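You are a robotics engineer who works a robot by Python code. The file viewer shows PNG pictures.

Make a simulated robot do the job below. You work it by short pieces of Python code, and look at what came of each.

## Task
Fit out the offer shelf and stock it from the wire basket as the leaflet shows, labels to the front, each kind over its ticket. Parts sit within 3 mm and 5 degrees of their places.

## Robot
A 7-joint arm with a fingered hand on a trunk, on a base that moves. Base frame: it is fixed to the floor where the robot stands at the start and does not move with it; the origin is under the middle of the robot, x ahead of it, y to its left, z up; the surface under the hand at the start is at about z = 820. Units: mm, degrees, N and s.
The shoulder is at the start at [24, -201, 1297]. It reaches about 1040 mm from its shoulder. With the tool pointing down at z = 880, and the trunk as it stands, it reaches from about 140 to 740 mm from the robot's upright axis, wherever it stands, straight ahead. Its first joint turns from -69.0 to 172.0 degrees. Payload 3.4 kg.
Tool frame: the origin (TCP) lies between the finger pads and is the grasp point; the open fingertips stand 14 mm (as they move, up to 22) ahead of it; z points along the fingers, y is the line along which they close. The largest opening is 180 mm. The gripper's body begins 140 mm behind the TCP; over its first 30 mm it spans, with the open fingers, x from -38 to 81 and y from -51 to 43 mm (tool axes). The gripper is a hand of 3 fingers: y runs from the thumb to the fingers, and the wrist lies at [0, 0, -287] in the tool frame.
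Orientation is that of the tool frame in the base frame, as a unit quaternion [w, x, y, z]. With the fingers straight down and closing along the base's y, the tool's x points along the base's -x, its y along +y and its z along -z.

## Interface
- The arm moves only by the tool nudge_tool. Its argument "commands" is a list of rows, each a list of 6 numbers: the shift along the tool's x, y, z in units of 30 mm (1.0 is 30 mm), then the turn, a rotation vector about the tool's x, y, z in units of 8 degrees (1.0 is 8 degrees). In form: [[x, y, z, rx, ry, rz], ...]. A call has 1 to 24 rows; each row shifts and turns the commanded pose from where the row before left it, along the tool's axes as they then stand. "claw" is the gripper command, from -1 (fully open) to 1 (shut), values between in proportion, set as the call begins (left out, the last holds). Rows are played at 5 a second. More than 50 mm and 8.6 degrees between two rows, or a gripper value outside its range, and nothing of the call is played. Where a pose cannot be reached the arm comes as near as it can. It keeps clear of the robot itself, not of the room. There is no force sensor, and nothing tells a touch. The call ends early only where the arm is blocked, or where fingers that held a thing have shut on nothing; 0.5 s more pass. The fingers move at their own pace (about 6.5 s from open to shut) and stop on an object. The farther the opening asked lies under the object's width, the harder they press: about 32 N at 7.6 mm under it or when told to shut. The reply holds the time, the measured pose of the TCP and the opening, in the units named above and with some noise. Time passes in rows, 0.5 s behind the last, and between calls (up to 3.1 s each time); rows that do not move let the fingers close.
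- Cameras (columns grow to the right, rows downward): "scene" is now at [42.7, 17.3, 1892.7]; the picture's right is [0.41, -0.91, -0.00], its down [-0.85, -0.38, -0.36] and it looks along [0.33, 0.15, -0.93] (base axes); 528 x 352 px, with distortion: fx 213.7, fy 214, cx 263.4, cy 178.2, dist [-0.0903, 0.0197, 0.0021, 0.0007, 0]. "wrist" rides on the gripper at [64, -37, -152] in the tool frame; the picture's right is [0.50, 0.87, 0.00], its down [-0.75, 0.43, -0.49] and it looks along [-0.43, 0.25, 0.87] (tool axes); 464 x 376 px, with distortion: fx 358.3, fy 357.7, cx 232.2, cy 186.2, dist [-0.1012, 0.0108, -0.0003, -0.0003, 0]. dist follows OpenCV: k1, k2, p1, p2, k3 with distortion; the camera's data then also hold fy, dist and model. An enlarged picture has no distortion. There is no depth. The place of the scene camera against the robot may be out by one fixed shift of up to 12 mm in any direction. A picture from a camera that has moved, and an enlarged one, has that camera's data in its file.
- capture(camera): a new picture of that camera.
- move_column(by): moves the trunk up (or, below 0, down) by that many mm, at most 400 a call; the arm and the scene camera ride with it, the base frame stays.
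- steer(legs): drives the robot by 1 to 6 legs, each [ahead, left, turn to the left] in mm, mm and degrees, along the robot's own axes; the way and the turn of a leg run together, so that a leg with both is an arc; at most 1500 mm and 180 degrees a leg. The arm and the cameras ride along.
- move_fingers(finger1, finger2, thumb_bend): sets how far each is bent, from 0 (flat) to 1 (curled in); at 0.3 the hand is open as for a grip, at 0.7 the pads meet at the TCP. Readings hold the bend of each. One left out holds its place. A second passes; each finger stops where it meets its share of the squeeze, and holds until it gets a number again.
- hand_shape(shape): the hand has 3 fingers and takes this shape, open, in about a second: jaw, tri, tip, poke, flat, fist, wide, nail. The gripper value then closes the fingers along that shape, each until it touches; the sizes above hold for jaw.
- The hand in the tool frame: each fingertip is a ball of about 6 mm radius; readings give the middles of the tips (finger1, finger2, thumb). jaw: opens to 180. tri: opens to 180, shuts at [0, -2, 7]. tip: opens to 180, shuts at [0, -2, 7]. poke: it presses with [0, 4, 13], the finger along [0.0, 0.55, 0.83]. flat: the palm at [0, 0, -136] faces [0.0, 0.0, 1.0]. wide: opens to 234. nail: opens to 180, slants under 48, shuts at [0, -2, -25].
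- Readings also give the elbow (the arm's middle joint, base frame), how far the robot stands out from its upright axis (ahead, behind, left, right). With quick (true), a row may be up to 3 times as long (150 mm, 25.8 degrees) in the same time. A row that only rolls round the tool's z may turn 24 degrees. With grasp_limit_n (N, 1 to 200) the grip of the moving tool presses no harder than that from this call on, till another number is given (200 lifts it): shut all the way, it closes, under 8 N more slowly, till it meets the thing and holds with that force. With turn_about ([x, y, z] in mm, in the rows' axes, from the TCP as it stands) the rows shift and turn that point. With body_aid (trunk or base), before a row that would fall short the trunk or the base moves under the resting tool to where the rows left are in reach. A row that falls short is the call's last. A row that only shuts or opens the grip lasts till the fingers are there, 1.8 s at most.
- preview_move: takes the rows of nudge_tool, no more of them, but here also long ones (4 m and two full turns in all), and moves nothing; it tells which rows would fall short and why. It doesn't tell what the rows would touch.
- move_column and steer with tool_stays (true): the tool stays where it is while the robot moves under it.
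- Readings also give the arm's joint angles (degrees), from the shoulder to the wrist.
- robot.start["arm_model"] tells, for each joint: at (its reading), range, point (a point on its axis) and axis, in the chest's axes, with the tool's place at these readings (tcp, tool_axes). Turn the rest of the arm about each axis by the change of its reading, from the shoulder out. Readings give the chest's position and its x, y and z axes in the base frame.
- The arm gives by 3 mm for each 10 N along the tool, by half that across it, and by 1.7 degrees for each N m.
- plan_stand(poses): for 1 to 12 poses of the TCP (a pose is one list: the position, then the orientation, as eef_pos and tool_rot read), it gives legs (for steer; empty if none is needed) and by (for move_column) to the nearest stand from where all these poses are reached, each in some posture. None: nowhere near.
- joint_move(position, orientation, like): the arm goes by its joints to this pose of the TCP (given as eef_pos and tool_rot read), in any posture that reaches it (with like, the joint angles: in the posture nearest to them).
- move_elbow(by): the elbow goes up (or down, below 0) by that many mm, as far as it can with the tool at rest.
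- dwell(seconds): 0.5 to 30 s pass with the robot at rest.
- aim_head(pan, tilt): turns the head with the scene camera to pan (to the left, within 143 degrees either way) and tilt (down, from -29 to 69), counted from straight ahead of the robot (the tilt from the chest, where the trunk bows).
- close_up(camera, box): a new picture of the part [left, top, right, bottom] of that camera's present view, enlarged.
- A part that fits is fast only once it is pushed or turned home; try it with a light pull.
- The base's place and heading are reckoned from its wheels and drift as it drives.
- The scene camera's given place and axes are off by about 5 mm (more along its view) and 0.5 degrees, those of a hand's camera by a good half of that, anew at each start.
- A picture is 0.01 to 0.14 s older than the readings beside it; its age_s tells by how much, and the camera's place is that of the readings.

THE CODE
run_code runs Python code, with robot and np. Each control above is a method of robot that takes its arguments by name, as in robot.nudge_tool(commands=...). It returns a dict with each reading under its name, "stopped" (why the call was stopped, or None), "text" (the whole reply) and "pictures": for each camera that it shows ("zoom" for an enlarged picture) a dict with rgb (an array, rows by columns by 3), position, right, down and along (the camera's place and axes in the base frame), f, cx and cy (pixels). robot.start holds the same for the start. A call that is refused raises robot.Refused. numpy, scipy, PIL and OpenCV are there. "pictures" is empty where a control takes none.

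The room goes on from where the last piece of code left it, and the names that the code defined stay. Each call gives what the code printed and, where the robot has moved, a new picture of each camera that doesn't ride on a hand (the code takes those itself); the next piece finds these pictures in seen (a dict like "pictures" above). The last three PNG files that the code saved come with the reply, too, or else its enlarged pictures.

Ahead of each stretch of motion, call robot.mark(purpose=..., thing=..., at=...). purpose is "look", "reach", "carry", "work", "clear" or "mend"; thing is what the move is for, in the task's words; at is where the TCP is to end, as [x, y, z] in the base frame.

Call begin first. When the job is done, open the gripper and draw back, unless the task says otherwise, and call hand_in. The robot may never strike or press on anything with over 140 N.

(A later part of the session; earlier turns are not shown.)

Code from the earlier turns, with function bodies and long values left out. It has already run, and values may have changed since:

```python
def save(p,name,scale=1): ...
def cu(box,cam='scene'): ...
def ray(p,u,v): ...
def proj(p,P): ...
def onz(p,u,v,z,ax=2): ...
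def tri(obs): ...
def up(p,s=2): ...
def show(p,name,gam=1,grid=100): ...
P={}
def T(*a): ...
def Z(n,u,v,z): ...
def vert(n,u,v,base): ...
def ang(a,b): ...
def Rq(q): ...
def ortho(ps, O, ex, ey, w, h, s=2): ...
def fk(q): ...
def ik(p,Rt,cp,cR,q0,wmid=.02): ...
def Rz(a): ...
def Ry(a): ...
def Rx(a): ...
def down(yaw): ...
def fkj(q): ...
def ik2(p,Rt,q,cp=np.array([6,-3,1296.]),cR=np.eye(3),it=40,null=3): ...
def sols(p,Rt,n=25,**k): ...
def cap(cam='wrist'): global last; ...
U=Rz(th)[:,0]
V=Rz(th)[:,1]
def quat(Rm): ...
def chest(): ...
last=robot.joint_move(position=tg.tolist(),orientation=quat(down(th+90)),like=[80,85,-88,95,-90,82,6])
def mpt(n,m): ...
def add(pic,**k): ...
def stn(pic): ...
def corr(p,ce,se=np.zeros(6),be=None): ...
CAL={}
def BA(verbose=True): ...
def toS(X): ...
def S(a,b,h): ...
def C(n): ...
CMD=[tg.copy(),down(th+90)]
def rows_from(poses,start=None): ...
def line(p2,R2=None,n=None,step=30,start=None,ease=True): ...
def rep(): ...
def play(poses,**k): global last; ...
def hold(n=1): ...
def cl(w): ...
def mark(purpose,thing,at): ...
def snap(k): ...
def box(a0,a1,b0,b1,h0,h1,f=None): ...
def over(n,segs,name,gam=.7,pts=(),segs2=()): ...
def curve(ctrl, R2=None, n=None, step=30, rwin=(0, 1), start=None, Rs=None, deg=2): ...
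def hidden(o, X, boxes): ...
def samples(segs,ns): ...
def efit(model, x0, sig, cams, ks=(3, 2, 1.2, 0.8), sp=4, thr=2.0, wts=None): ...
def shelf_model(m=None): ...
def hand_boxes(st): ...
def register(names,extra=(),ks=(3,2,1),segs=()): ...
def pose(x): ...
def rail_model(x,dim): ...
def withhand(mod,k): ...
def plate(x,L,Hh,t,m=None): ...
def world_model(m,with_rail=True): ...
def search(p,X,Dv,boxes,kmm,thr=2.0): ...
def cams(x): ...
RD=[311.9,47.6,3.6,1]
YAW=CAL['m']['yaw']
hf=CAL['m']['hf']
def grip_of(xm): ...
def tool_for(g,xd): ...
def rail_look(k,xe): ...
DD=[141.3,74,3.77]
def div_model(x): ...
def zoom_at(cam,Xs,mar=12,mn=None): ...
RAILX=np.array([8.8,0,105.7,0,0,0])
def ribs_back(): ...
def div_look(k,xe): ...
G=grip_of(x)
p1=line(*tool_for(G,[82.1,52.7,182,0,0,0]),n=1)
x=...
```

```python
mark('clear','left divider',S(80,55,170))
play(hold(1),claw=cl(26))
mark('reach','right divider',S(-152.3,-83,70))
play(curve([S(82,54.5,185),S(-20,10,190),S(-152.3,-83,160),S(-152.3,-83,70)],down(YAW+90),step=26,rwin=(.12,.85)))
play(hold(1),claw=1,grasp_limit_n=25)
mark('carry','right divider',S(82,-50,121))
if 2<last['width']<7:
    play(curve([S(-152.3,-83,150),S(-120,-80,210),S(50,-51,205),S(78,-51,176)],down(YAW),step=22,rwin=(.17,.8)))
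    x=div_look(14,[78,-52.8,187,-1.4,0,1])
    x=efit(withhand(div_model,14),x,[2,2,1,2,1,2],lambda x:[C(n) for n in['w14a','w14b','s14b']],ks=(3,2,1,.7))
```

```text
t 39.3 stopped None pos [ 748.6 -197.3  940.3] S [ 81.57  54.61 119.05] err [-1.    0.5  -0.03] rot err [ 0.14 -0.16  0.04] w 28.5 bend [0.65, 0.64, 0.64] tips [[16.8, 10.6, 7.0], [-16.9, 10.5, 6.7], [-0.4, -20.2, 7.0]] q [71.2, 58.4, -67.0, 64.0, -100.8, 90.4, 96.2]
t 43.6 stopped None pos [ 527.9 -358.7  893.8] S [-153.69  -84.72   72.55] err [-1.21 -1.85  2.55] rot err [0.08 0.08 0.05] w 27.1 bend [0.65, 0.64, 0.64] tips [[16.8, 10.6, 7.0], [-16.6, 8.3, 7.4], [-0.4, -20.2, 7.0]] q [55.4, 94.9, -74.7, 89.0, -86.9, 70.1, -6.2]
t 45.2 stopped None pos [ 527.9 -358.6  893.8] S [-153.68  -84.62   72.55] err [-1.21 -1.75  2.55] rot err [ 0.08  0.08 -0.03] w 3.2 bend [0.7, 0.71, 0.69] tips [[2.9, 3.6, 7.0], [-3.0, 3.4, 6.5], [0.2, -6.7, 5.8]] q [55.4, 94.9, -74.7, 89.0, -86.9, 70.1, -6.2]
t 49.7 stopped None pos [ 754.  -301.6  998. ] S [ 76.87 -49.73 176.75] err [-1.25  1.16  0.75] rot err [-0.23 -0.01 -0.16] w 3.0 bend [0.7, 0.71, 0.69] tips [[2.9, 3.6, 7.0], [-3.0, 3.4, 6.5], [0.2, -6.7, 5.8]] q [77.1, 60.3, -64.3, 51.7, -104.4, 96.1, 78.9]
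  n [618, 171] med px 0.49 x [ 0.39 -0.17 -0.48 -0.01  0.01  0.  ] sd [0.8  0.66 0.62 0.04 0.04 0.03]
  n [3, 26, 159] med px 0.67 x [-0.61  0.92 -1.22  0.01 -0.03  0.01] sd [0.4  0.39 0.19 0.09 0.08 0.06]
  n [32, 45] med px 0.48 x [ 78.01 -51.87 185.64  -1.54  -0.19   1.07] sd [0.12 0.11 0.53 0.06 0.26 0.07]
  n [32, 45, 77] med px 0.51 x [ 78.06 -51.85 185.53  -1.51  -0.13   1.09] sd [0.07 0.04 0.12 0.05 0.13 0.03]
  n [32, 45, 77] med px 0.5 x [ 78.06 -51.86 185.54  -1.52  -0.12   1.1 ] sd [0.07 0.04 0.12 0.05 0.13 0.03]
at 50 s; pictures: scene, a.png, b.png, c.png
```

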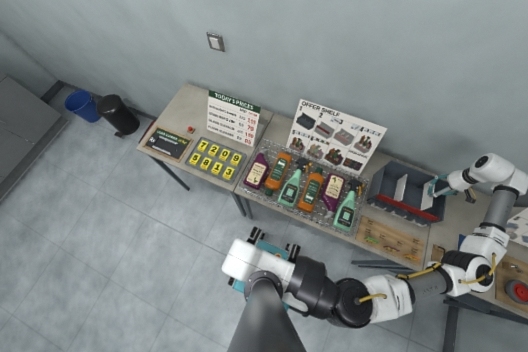

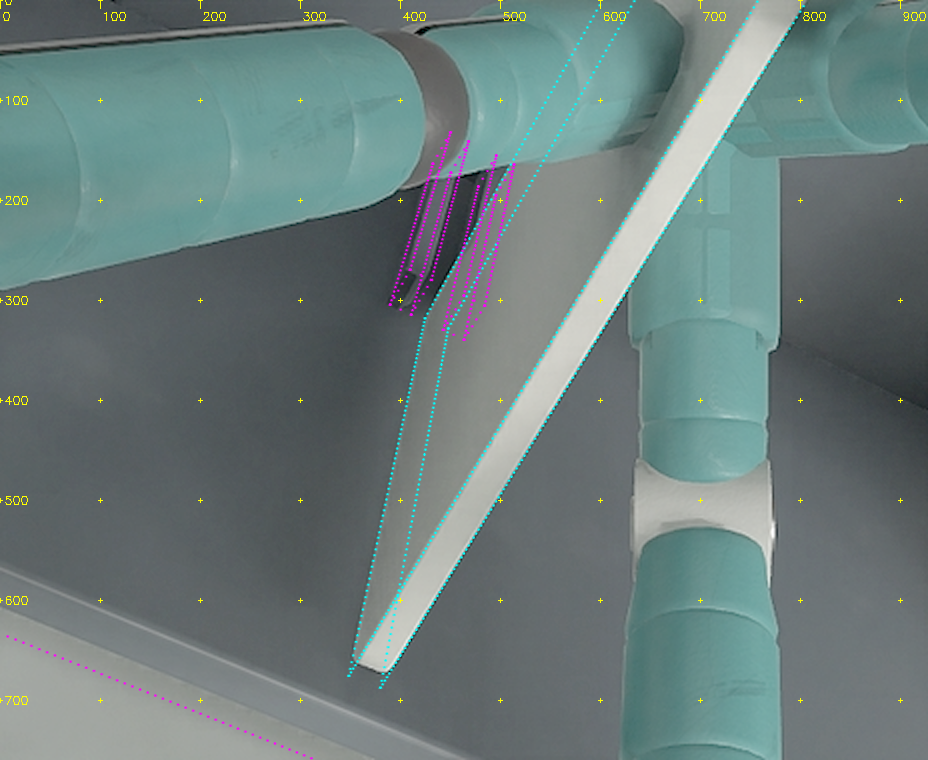

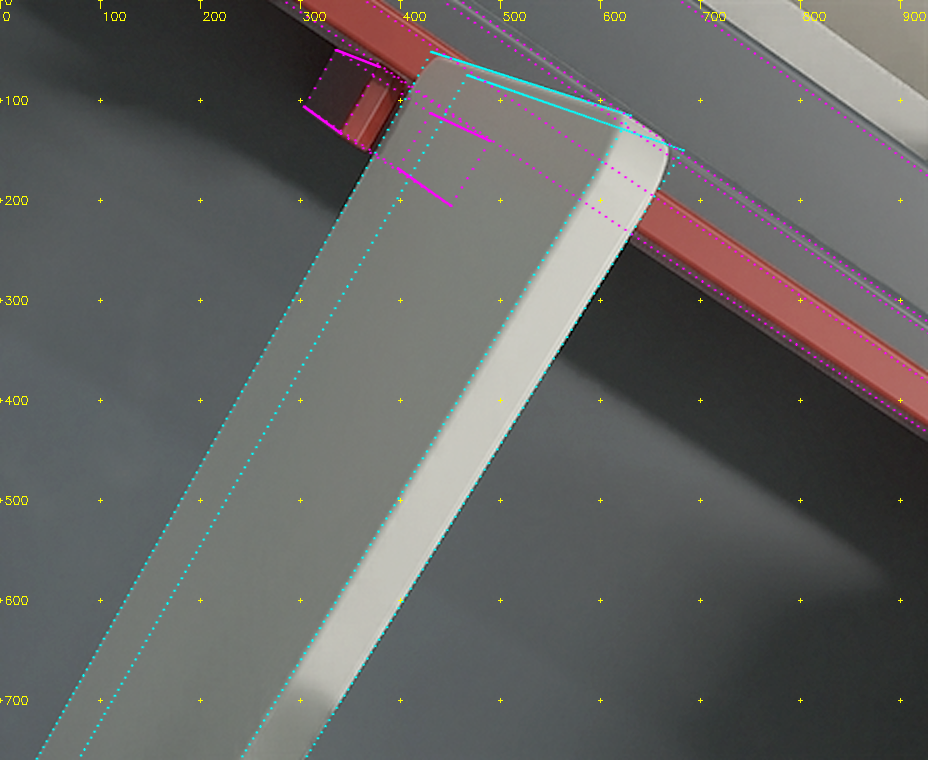

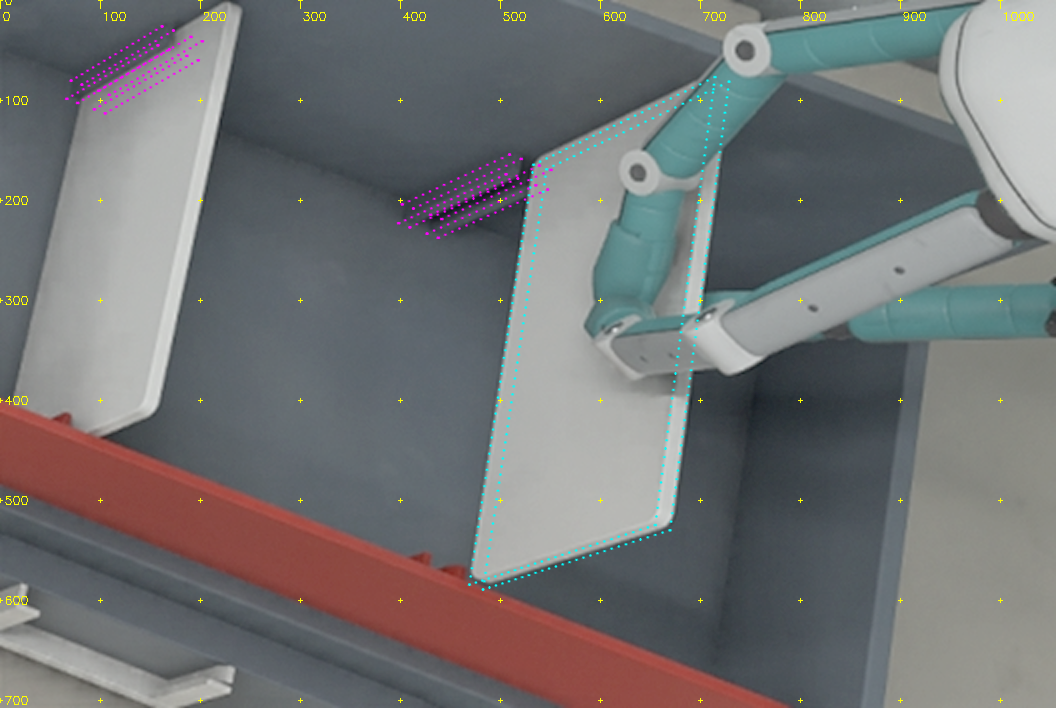

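```python
G=grip_of(x)
play(line(*tool_for(G,[81.7,-53,183.5,0,0,0]),n=3))
x=div_look(15,[81.7,-53,183.5,0,0,0])
```

```text
t 50.7 stopped None pos [ 758.3 -302.7  995.7] S [ 81.05 -51.24 174.45] err [-0.66  0.59  0.47] rot err [-0.14  0.26  0.03] w 3.1 bend [0.7, 0.71, 0.69] tips [[4.2, 4.7, 6.7], [-3.0, 3.4, 6.5], [0.2, -6.7, 5.8]] q [77.5, 58.8, -64.1, 47.8, -103.9, 96.4, 77.6]
  n [613, 173] med px 0.49 x [ 0.24 -0.13 -0.37 -0.02  0.    0.01] sd [0.8  0.66 0.62 0.04 0.04 0.03]
  n [7, 18, 161] med px 0.46 x [-0.03  1.49  1.24 -0.03 -0.05 -0.05] sd [0.38 0.38 0.14 0.08 0.08 0.06]
  n [20, 45] med px 0.36 x [ 82.65 -51.28 183.    -0.29  -0.09   0.03] sd [0.11 0.25 0.93 0.09 0.19 0.06]
  n [22, 43, 92] med px 0.53 x [ 82.93 -51.85 185.15  -0.1    0.38   0.15] sd [0.07 0.04 0.11 0.05 0.13 0.04]
at 51 s; pictures: scene, a.png, b.png, c.png
```

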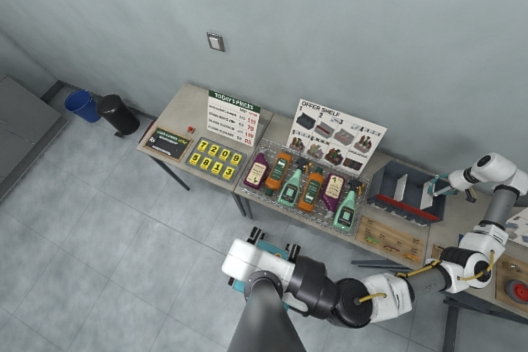

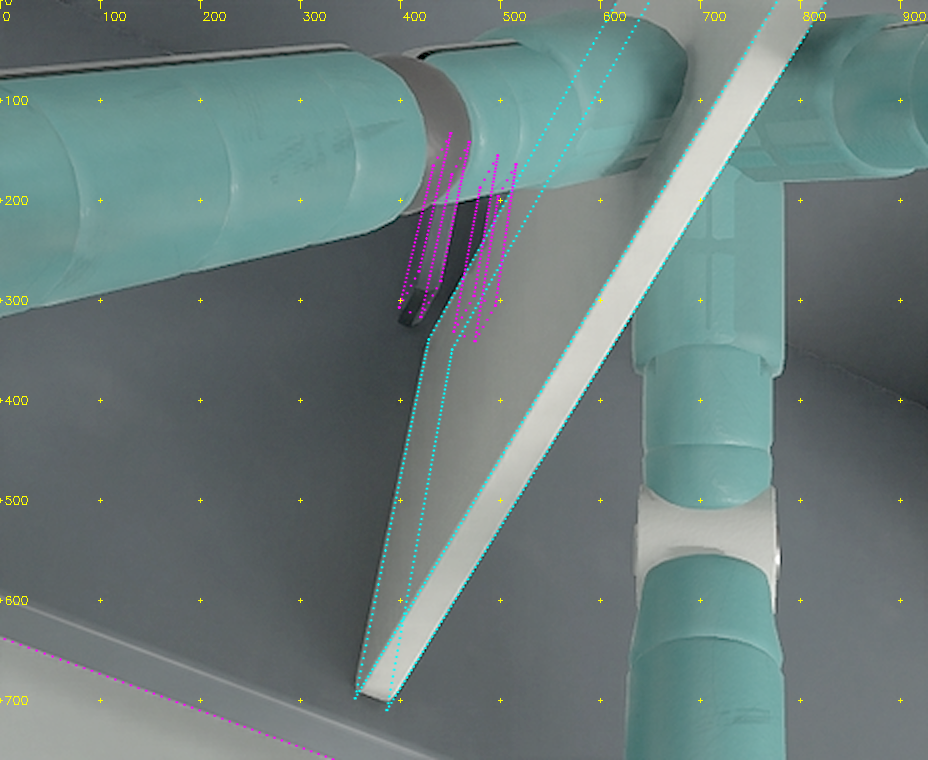

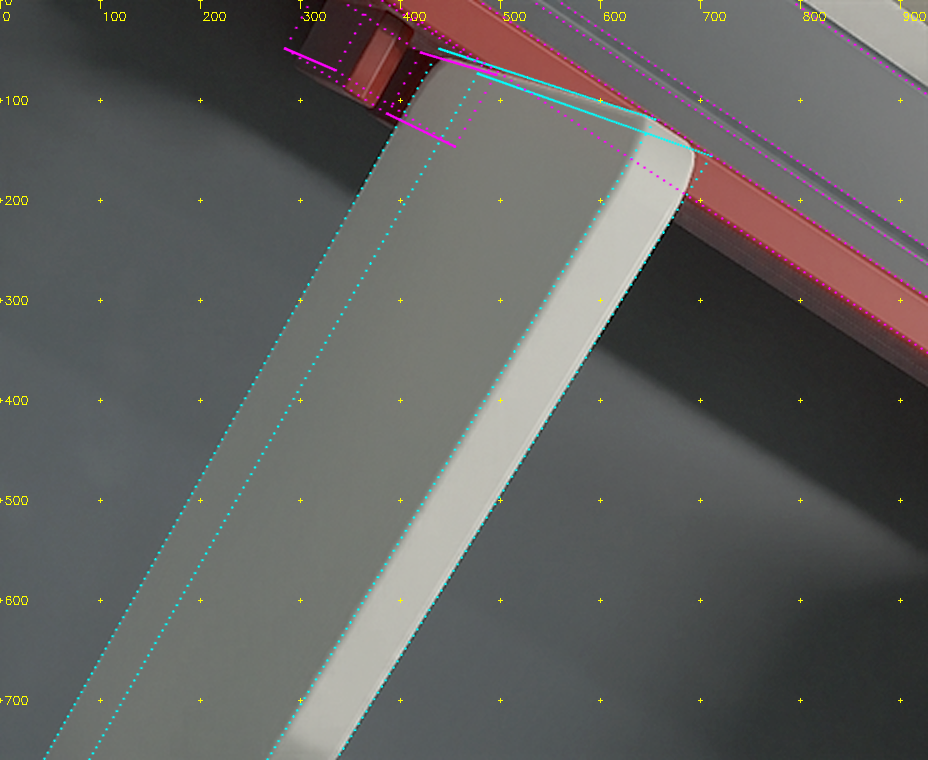

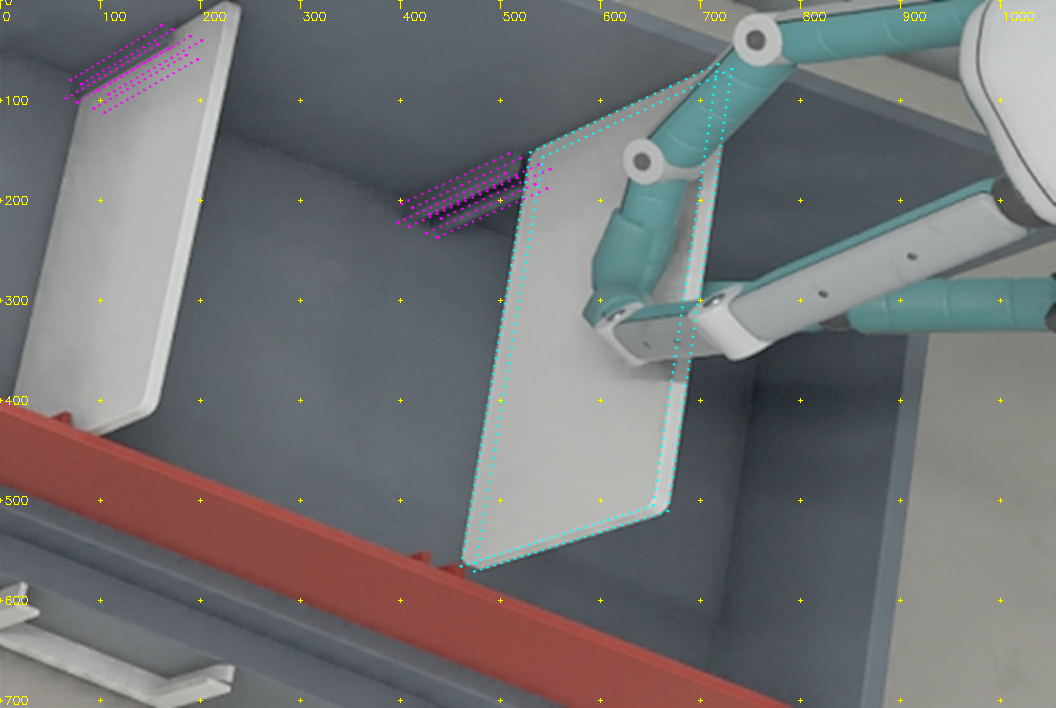

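```python
G=grip_of([82.3,-52.3,184.5,-.1,.1,.1])
play(line(*tool_for(G,[82,-52.8,167,0,0,0]),n=4))
x=div_look(16,[82,-52.8,167,0,0,0])
if abs(x[2]-167)<1.5 and np.abs(x[3:]).max()<1:
    play(line(*tool_for(G,[81.9,-52.8,130.7,0,0,0]),n=6))
    x=div_look(17,[82,-52.8,132,0,0,0])
```

```text
t 51.8 stopped None pos [ 758.7 -303.6  982.4] S [ 81.36 -52.17 161.15] err [-0.02  0.2   4.67] rot err [ 0.11 -0.1   0.12] w 3.6 bend [0.7, 0.71, 0.69] tips [[4.2, 4.7, 6.7], [-3.0, 3.4, 6.5], [1.0, -5.7, 6.4]] q [75.9, 58.9, -63.8, 47.4, -103.3, 94.6, 77.2]
  n [604, 168] med px 0.49 x [ 0.31 -0.4  -0.14  0.01  0.   -0.02] sd [0.8  0.67 0.62 0.04 0.04 0.03]
  n [0, 16, 143] med px 0.54 x [-0.04  1.68  0.34  0.11 -0.03 -0.11] sd [0.36 0.48 0.3  0.1  0.08 0.07]
  n [32, 64] med px 0.75 x [ 82.8  -53.38 173.19  -0.65   2.36   0.43] sd [0.07 0.13 0.47 0.07 0.09 0.05]
  n [32, 65, 105] med px 0.52 x [ 82.79 -53.24 172.63  -0.68   2.36   0.44] sd [0.05 0.04 0.1  0.05 0.07 0.04]
at 52 s; pictures: scene, a.png, b.png, c.png
```

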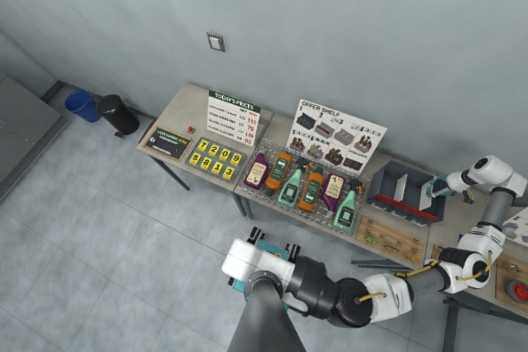

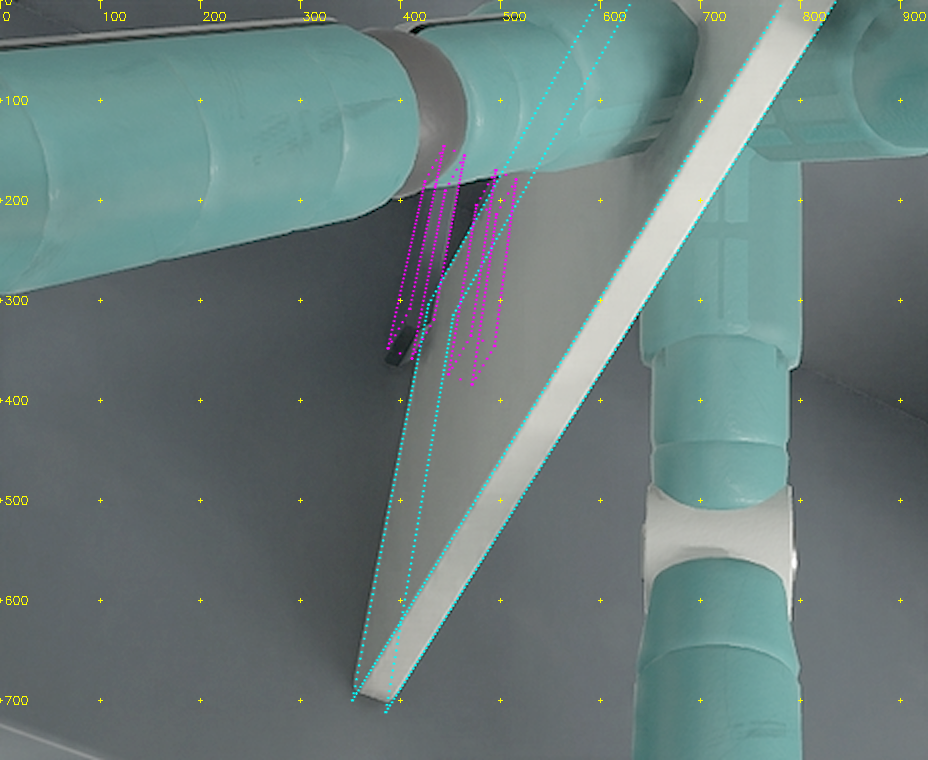

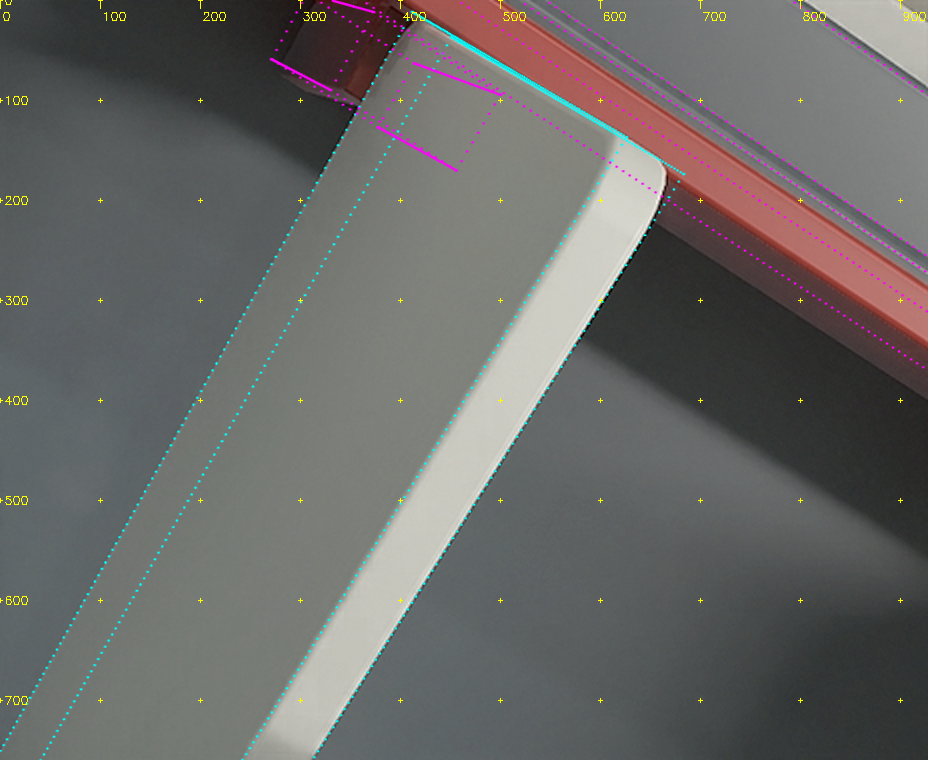

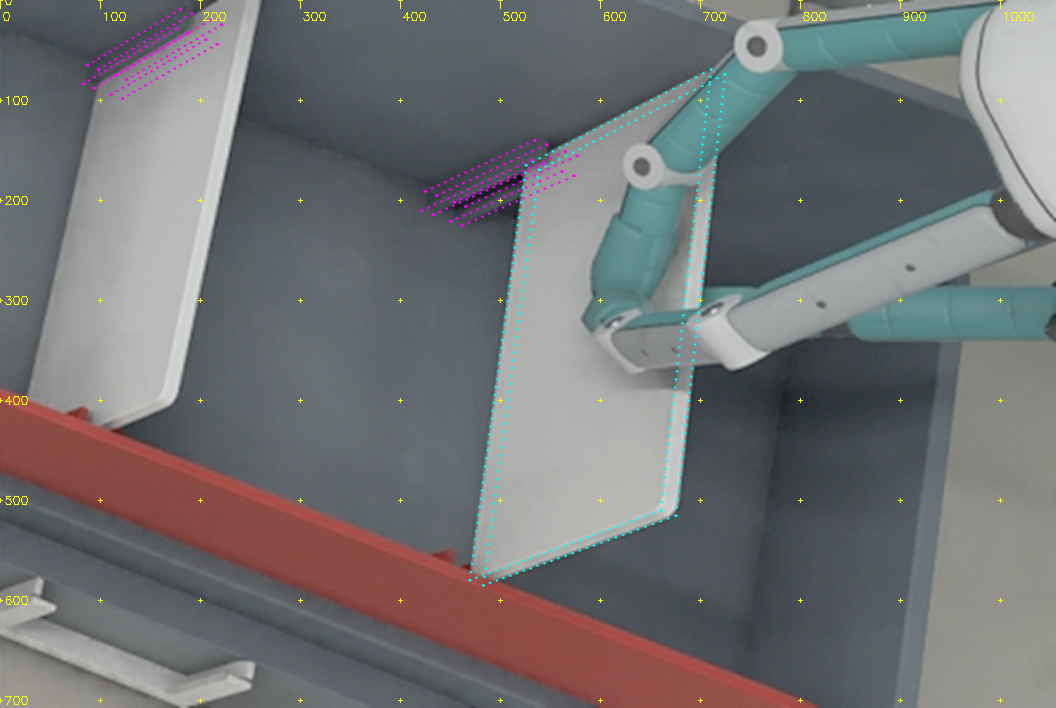

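```python
def onh(n,u,v,h):return toS(onz(C(n),u,v,S(0,0,h)[2]))
print('rib tri',toS(tri([(C('w2e'),433,403),(C('w3a'),318,33)])[0]),toS(tri([(C('w2e'),433,403),(C('w0b'),196,549)])[0]),toS(tri([(C('w2e'),374,518),(C('w0b'),236,566)])[0]))
for uv in[(443,390),(427,415),(381,506),(368,528)]:print('w2e',onh('w2e',*uv,50))
for uv in[(345,92),(372,106)]:print('w15b',onh('w15b',*uv,101))
for uv in[(328,78),(355,94)]:print('w11b',onh('w11b',*uv,101))
for uv in[(340,135),(367,150)]:print('w14b',onh('w14b',*uv,101))
for k,xx in((15,[82.93,-51.85,185.15,-.1,.38,.15]),(16,x),(11,[81.2,52.52,184.42,0,-.18,0])):
    Rm,p=pose(np.array(xx));print(k,toS(p+Rm@[-70.6,0,-74]),toS(p+Rm@[70.6,0,-74]))
P['w16d']=zoom_at('wrist',[S(14,-53,101)],25);over('w16d',[],'a.png',.55)
P['s16d']=zoom_at('scene',[S(14,-53,101)],10);over('s16d',[],'b.png',.7)
over('w5b',[],'c.png',.6)
```

```text
rib tri [-92.22  36.21  85.65] [-96.15  48.45  47.85] [-96.34  57.91  48.65]
w2e [-96.06  46.73  50.  ]
w2e [-95.92  48.92  50.  ]
w2e [-96.19  56.54  50.  ]
w2e [-96.14  58.48  50.  ]
w15b [ 18.06 -57.64 101.  ]
w15b [ 17.85 -55.   101.  ]
w11b [ 17.93  47.05 101.  ]
w11b [ 17.93  49.77 101.  ]
w14b [ 17.15 -59.09 101.  ]
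w14b [ 16.96 -56.21 101.  ]
15 [ 11.84 -52.16 111.62] [153.04 -51.8  110.68]
16 [  9.21 -54.65 101.62] [150.28 -53.6   95.79]
11 [ 10.83  52.52 110.2 ] [152.03  52.52 110.64]
at 52 s; pictures: a.png, b.png, c.png
```

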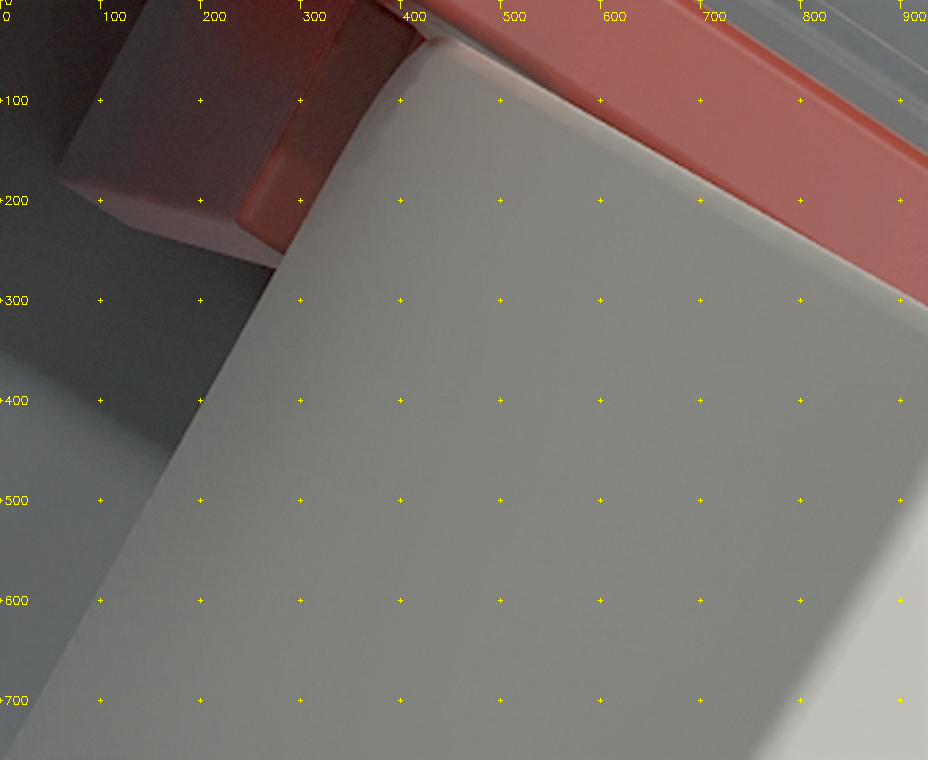

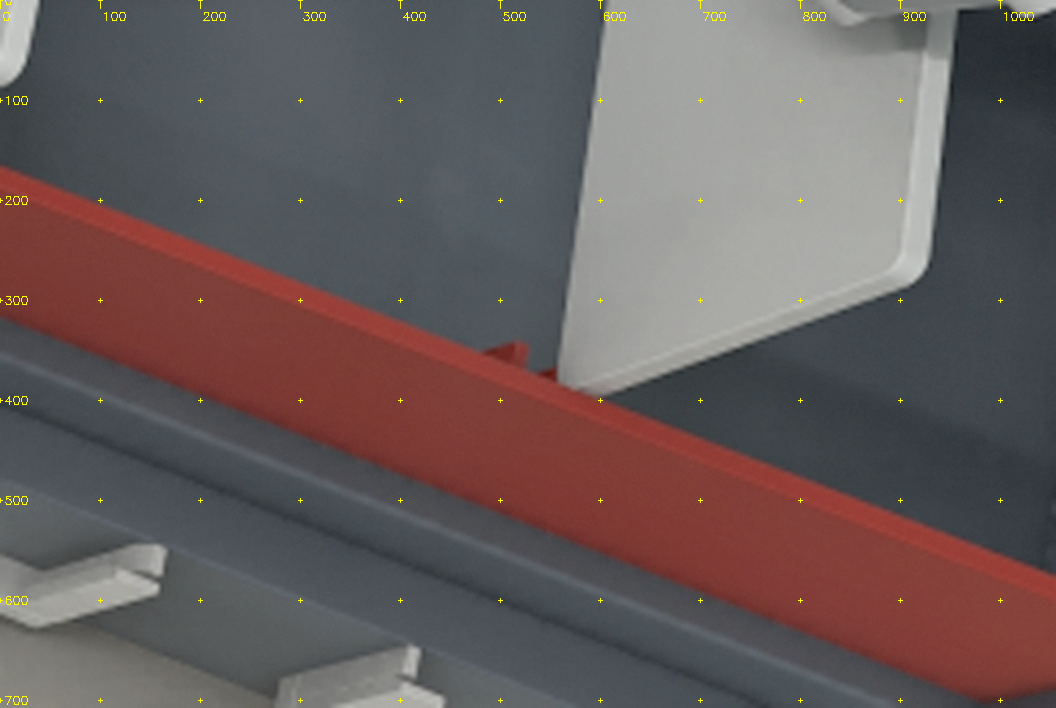

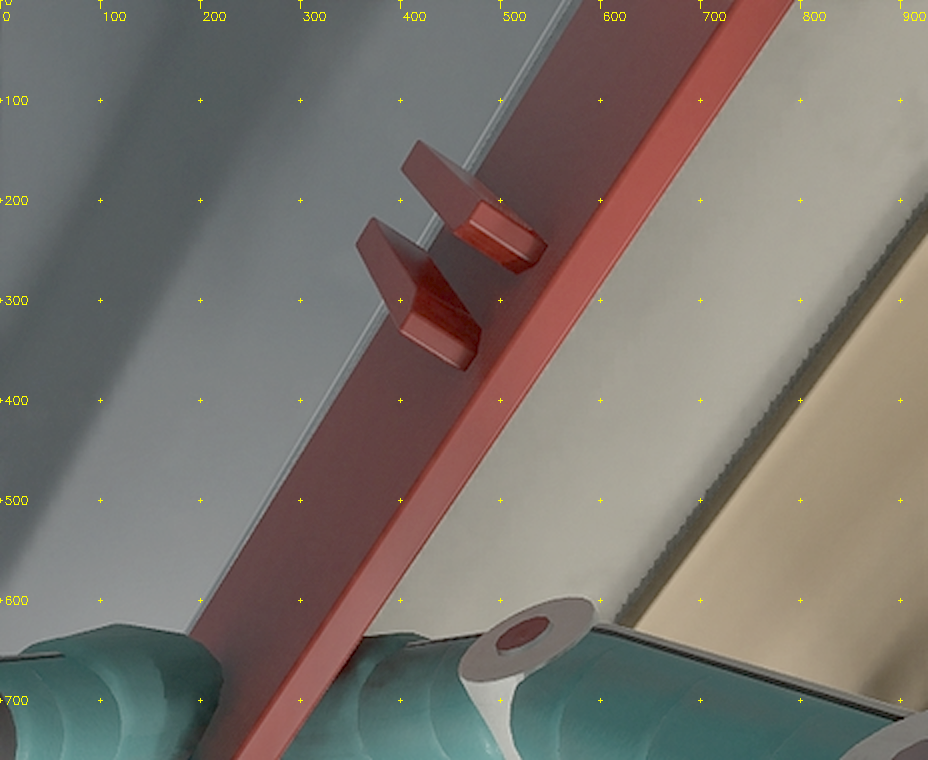

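```python
print(onh('w16d',237,218,100))
mark('mend','right divider',S(82,-51,166))
G=grip_of([82.6,-53.2,168.2,-.6,1.8,.44])
p1=line(CMD[0]+[0,0,6],n=1)
play(p1+line(*tool_for(G,[82,-52.4,178,0,0,-.2]),n=2,start=p1[-1]))
x=div_look(17,[82,-52.4,178,0,0,0])
Rm,p=pose(x);print(toS(p+Rm@[-70.6,0,-74]),toS(p+Rm@[70.6,0,-74]))
P['w17d']=zoom_at('wrist',[S(14,-53,101)],25);over('w17d',[],'a.png',.55)
```

```text
[ 16.33 -58.   100.  ]
t 52.9 stopped None pos [ 759.2 -303.8  986.5] S [ 81.84 -52.42 165.25] err [ 0.79 -0.91 -1.01] rot err [-0.14  0.06  0.05] w 3.7 bend [0.7, 0.71, 0.69] tips [[4.2, 4.7, 6.7], [-3.0, 3.4, 6.5], [1.0, -5.7, 6.4]] q [75.3, 60.5, -63.1, 50.2, -102.3, 93.8, 78.8]
  n [611, 169] med px 0.5 x [ 0.28 -0.11 -0.34 -0.02  0.01  0.  ] sd [0.8  0.66 0.62 0.04 0.04 0.03]
  n [0, 11, 113] med px 0.51 x [-0.49  1.03 -0.3   0.06  0.04 -0.14] sd [0.38 0.42 0.6  0.1  0.08 0.08]
  n [22, 59] med px 0.62 x [ 82.97 -53.18 176.71  -0.07   0.5    0.23] sd [0.08 0.32 1.13 0.11 0.11 0.05]
  n [22, 59, 91] med px 0.53 x [ 82.95 -53.13 176.52  -0.09   0.42   0.2 ] sd [0.06 0.05 0.11 0.05 0.09 0.04]
[ 11.81 -53.5  103.05] [153. -53. 102.]
at 53 s; pictures: scene, b.png, c.png, a.png
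```

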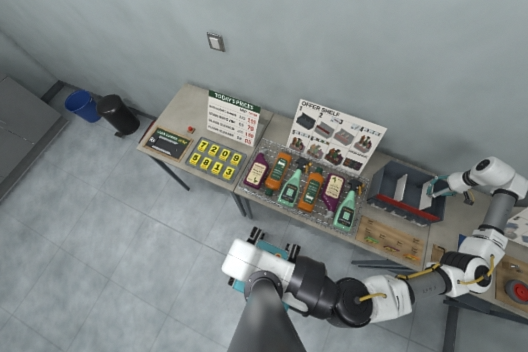

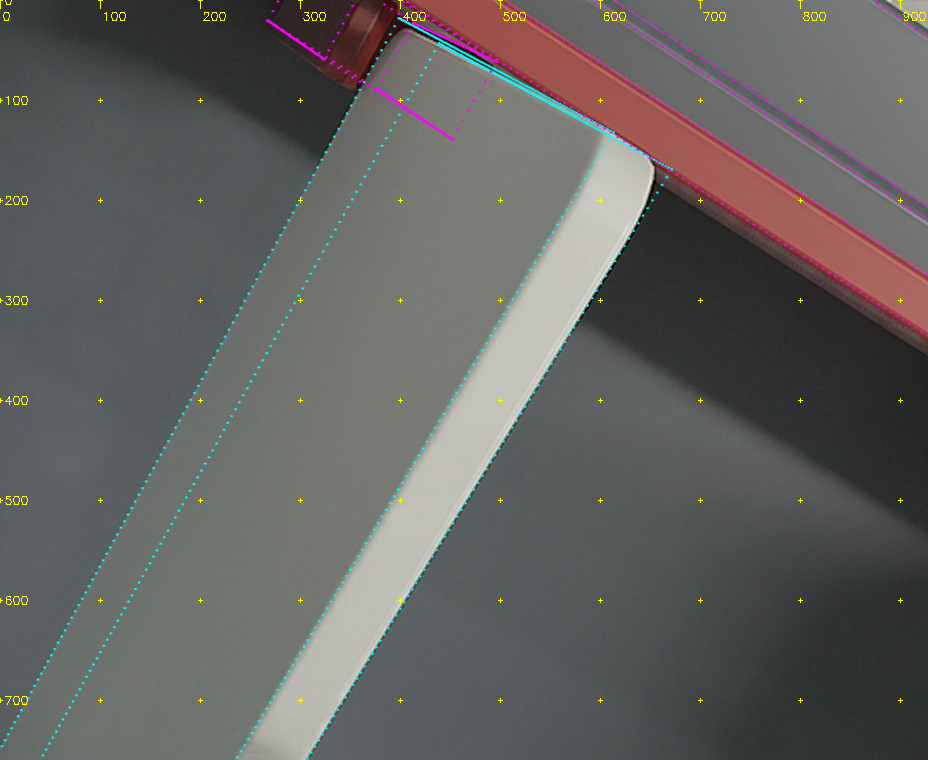

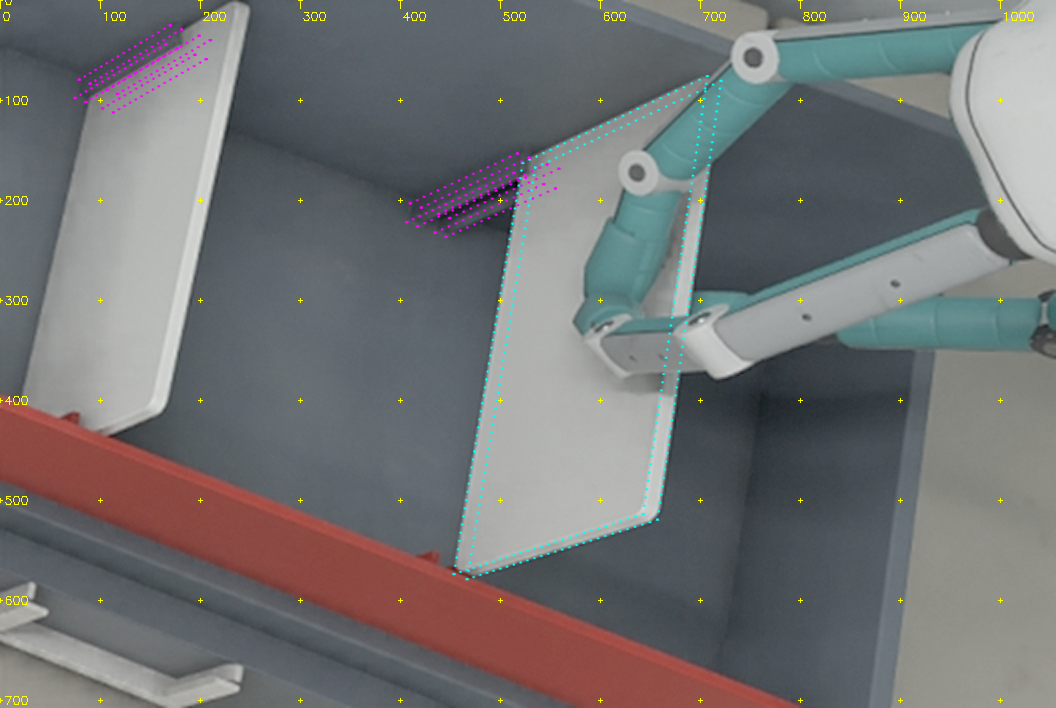

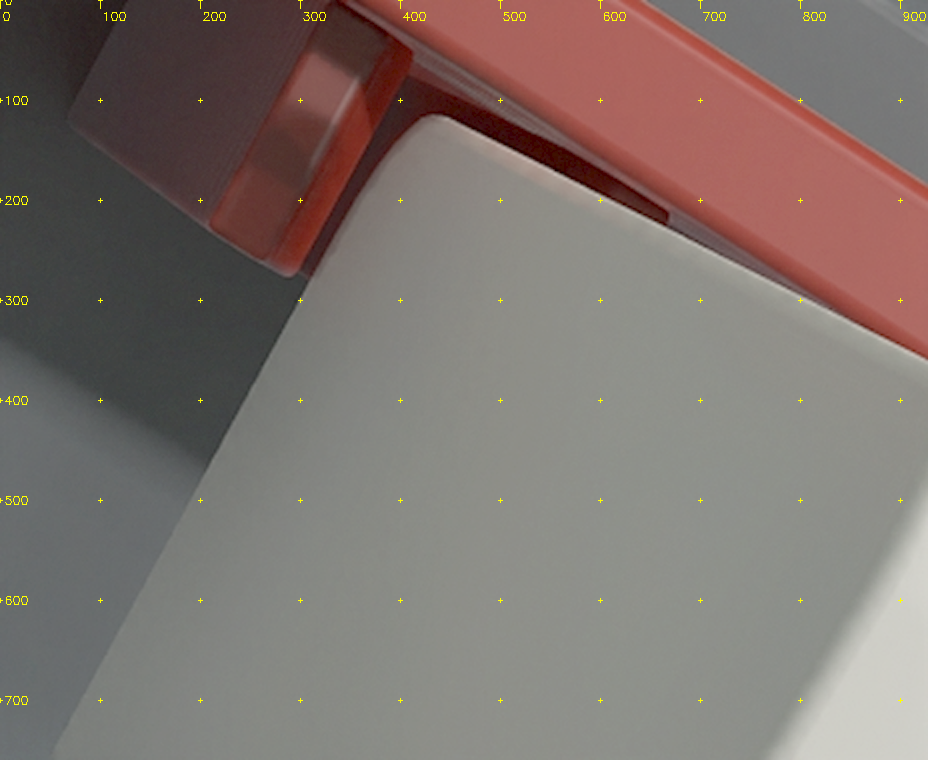

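```python
mark('carry','right divider',S(82,-51,121))
G=grip_of(x)
play(line(*tool_for(G,[82.4,-52.5,166,0,0.1,-.2]),n=3))
x=div_look(18,[82.3,-52.5,166,0,0,0])
if abs(x[2]-166)<1.7 and np.abs(x[3:]).max()<1:
    play(line(*tool_for(G,[82.2,-52.5,130.5,0,0,-.2]),n=6))
    x=div_look(19,[82,-52.5,132,0,0,0])
```

```text
t 53.9 stopped None pos [ 759.4 -303.8  977.2] S [ 82.03 -52.44 155.95] err [ 1.53 -1.52  0.22] rot err [ 0.1   0.05 -0.01] w 3.7 bend [0.7, 0.71, 0.69] tips [[4.2, 4.7, 6.7], [-3.0, 3.4, 6.5], [1.0, -5.7, 6.4]] q [74.0, 60.9, -62.9, 50.7, -101.6, 92.4, 79.5]
  n [602, 161] med px 0.01 x [ 0.25 -0.17 -0.1   0.01  0.   -0.03] sd [0.8  0.66 0.61 0.03 0.04 0.03]
  n [0, 12, 124] med px 0.57 x [-0.18  1.45  0.61  0.15 -0.02 -0.01] sd [0.35 0.52 0.33 0.11 0.08 0.07]
  n [18, 62] med px 0.5 x [ 82.98 -51.68 165.48  -0.1    0.14  -0.11] sd [0.06 0.27 0.93 0.09 0.09 0.05]
  n [19, 62, 87] med px 0.52 x [ 82.96 -52.2  167.23   0.05   0.08  -0.15] sd [0.06 0.04 0.11 0.05 0.09 0.04]
t 55.6 stopped None pos [ 758.1 -302.2  943. ] S [ 80.89 -50.72 121.75] err [0.41 0.1  1.52] rot err [ 0.09  0.15 -0.01] w 3.6 bend [0.7, 0.71, 0.69] tips [[4.2, 4.7, 6.7], [-3.0, 3.4, 6.5], [1.0, -5.7, 6.4]] q [70.6, 60.6, -63.0, 50.2, -101.0, 88.8, 79.2]
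  n [599, 151] med px 0.5 x [ 0.74 -0.74 -0.68  0.03  0.   -0.02] sd [0.85 0.71 0.65 0.04 0.05 0.03]
  n [0, 18, 76] med px 0.45 x [-0.12  1.38 -0.91  0.06 -0.03 -0.  ] sd [0.33 0.47 0.81 0.1  0.09 0.07]
  n [30, 67] med px 0.9 x [ 81.19 -52.34 133.05  -0.69   0.55  -0.19] sd [0.07 0.12 0.42 0.07 0.14 0.06]
  n [29, 69, 63] med px 0.52 x [ 81.09 -52.12 132.3   -0.8    0.28  -0.3 ] sd [0.06 0.05 0.12 0.05 0.11 0.04]
at 56 s; pictures: scene, a.png, b.png, c.png
```

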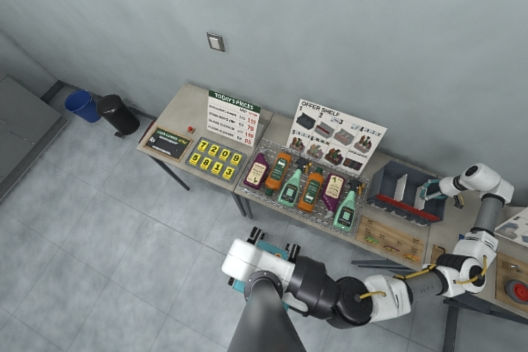

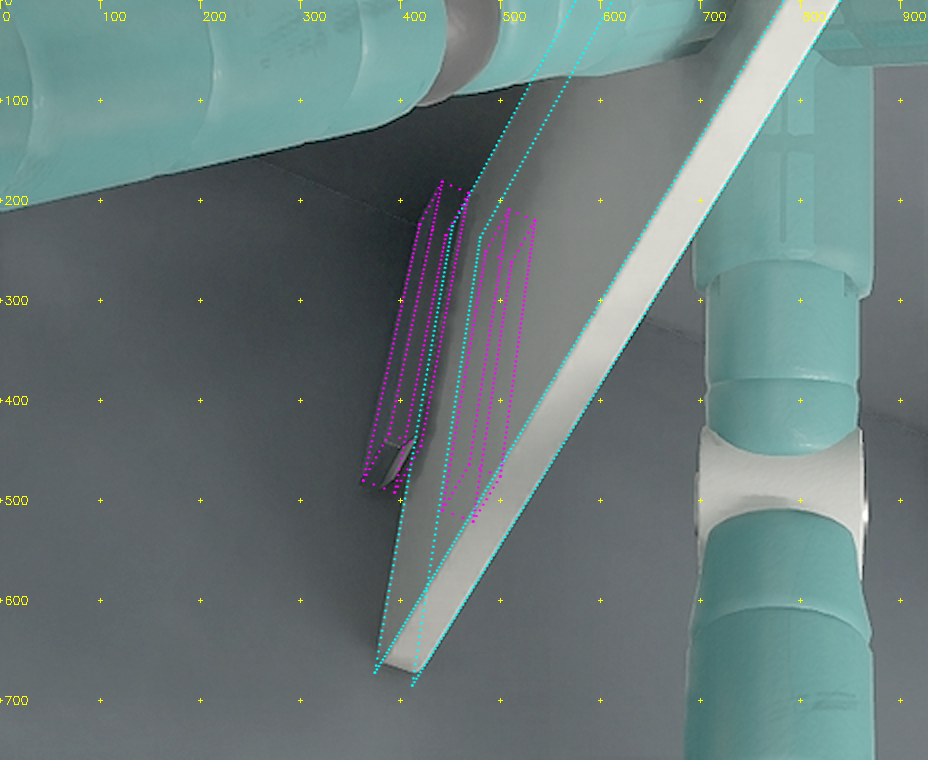

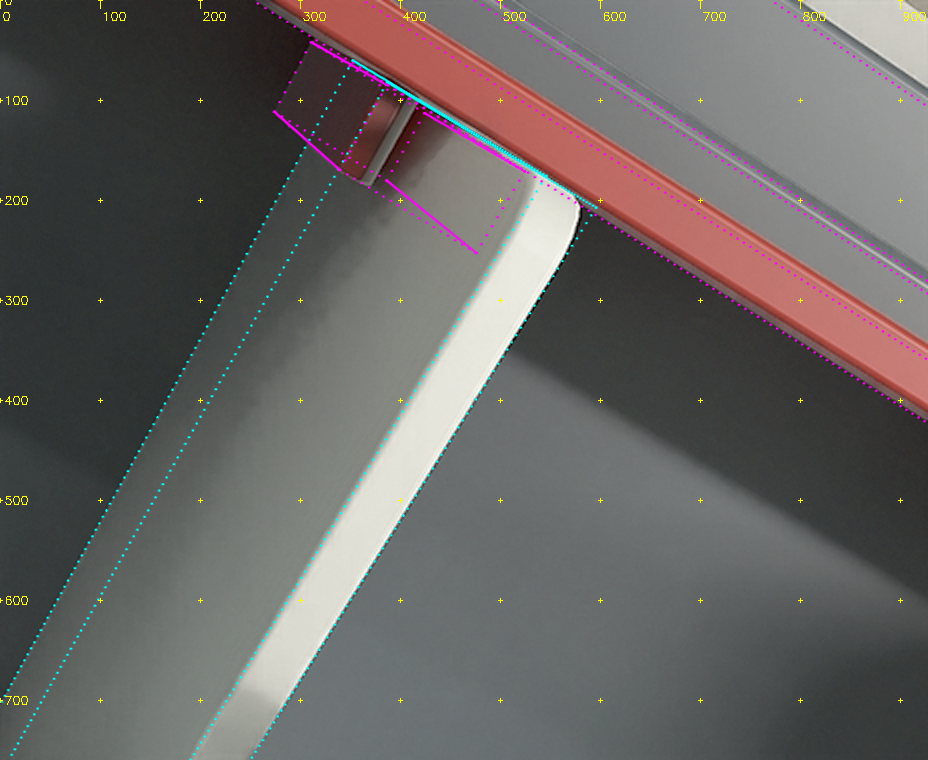

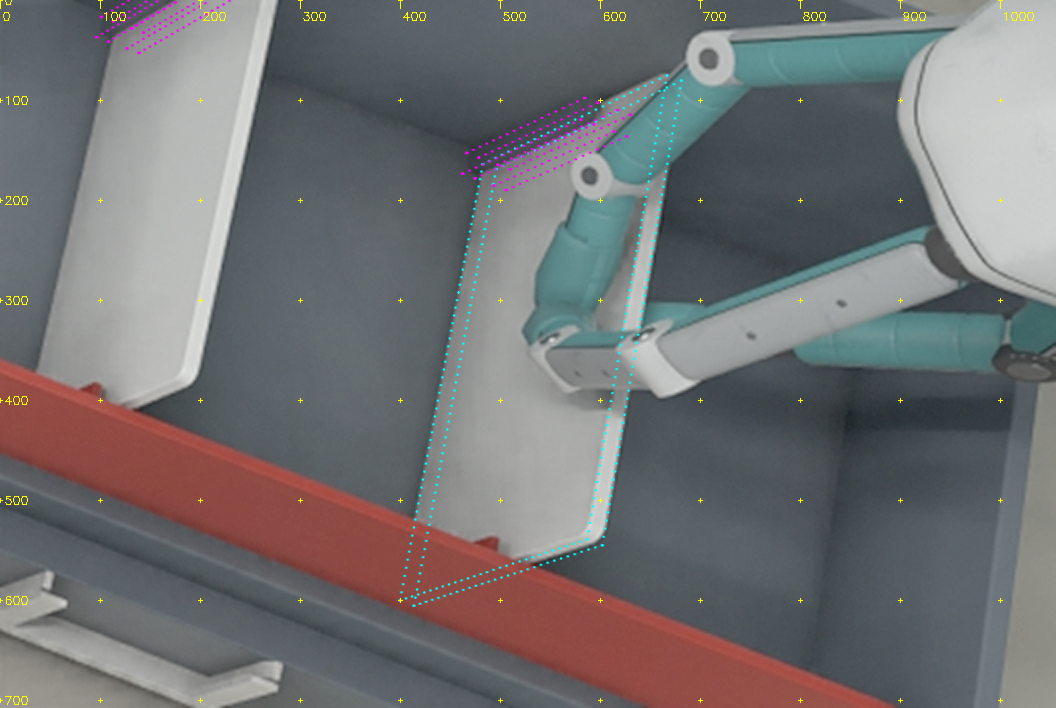

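```python
P['s19k1']=up(cu([232,132,312,214]));P['s19k2']=up(cu([290,158,370,238]))
for i,b in enumerate([[236,145,296,197],[270,160,330,214],[312,172,366,236]]):P[f's19m{i}']=up(cu(b))
show(P['w1a'],'a.png',.8);show(P['w1b'],'b.png',.8)
show(ortho([C('s19k1'),C('s19k2')],S(100,830,36),-V,-U,660,360,2),'c.png',.8)
```

```text
at 56 s; pictures: a.png, b.png, c.png
```

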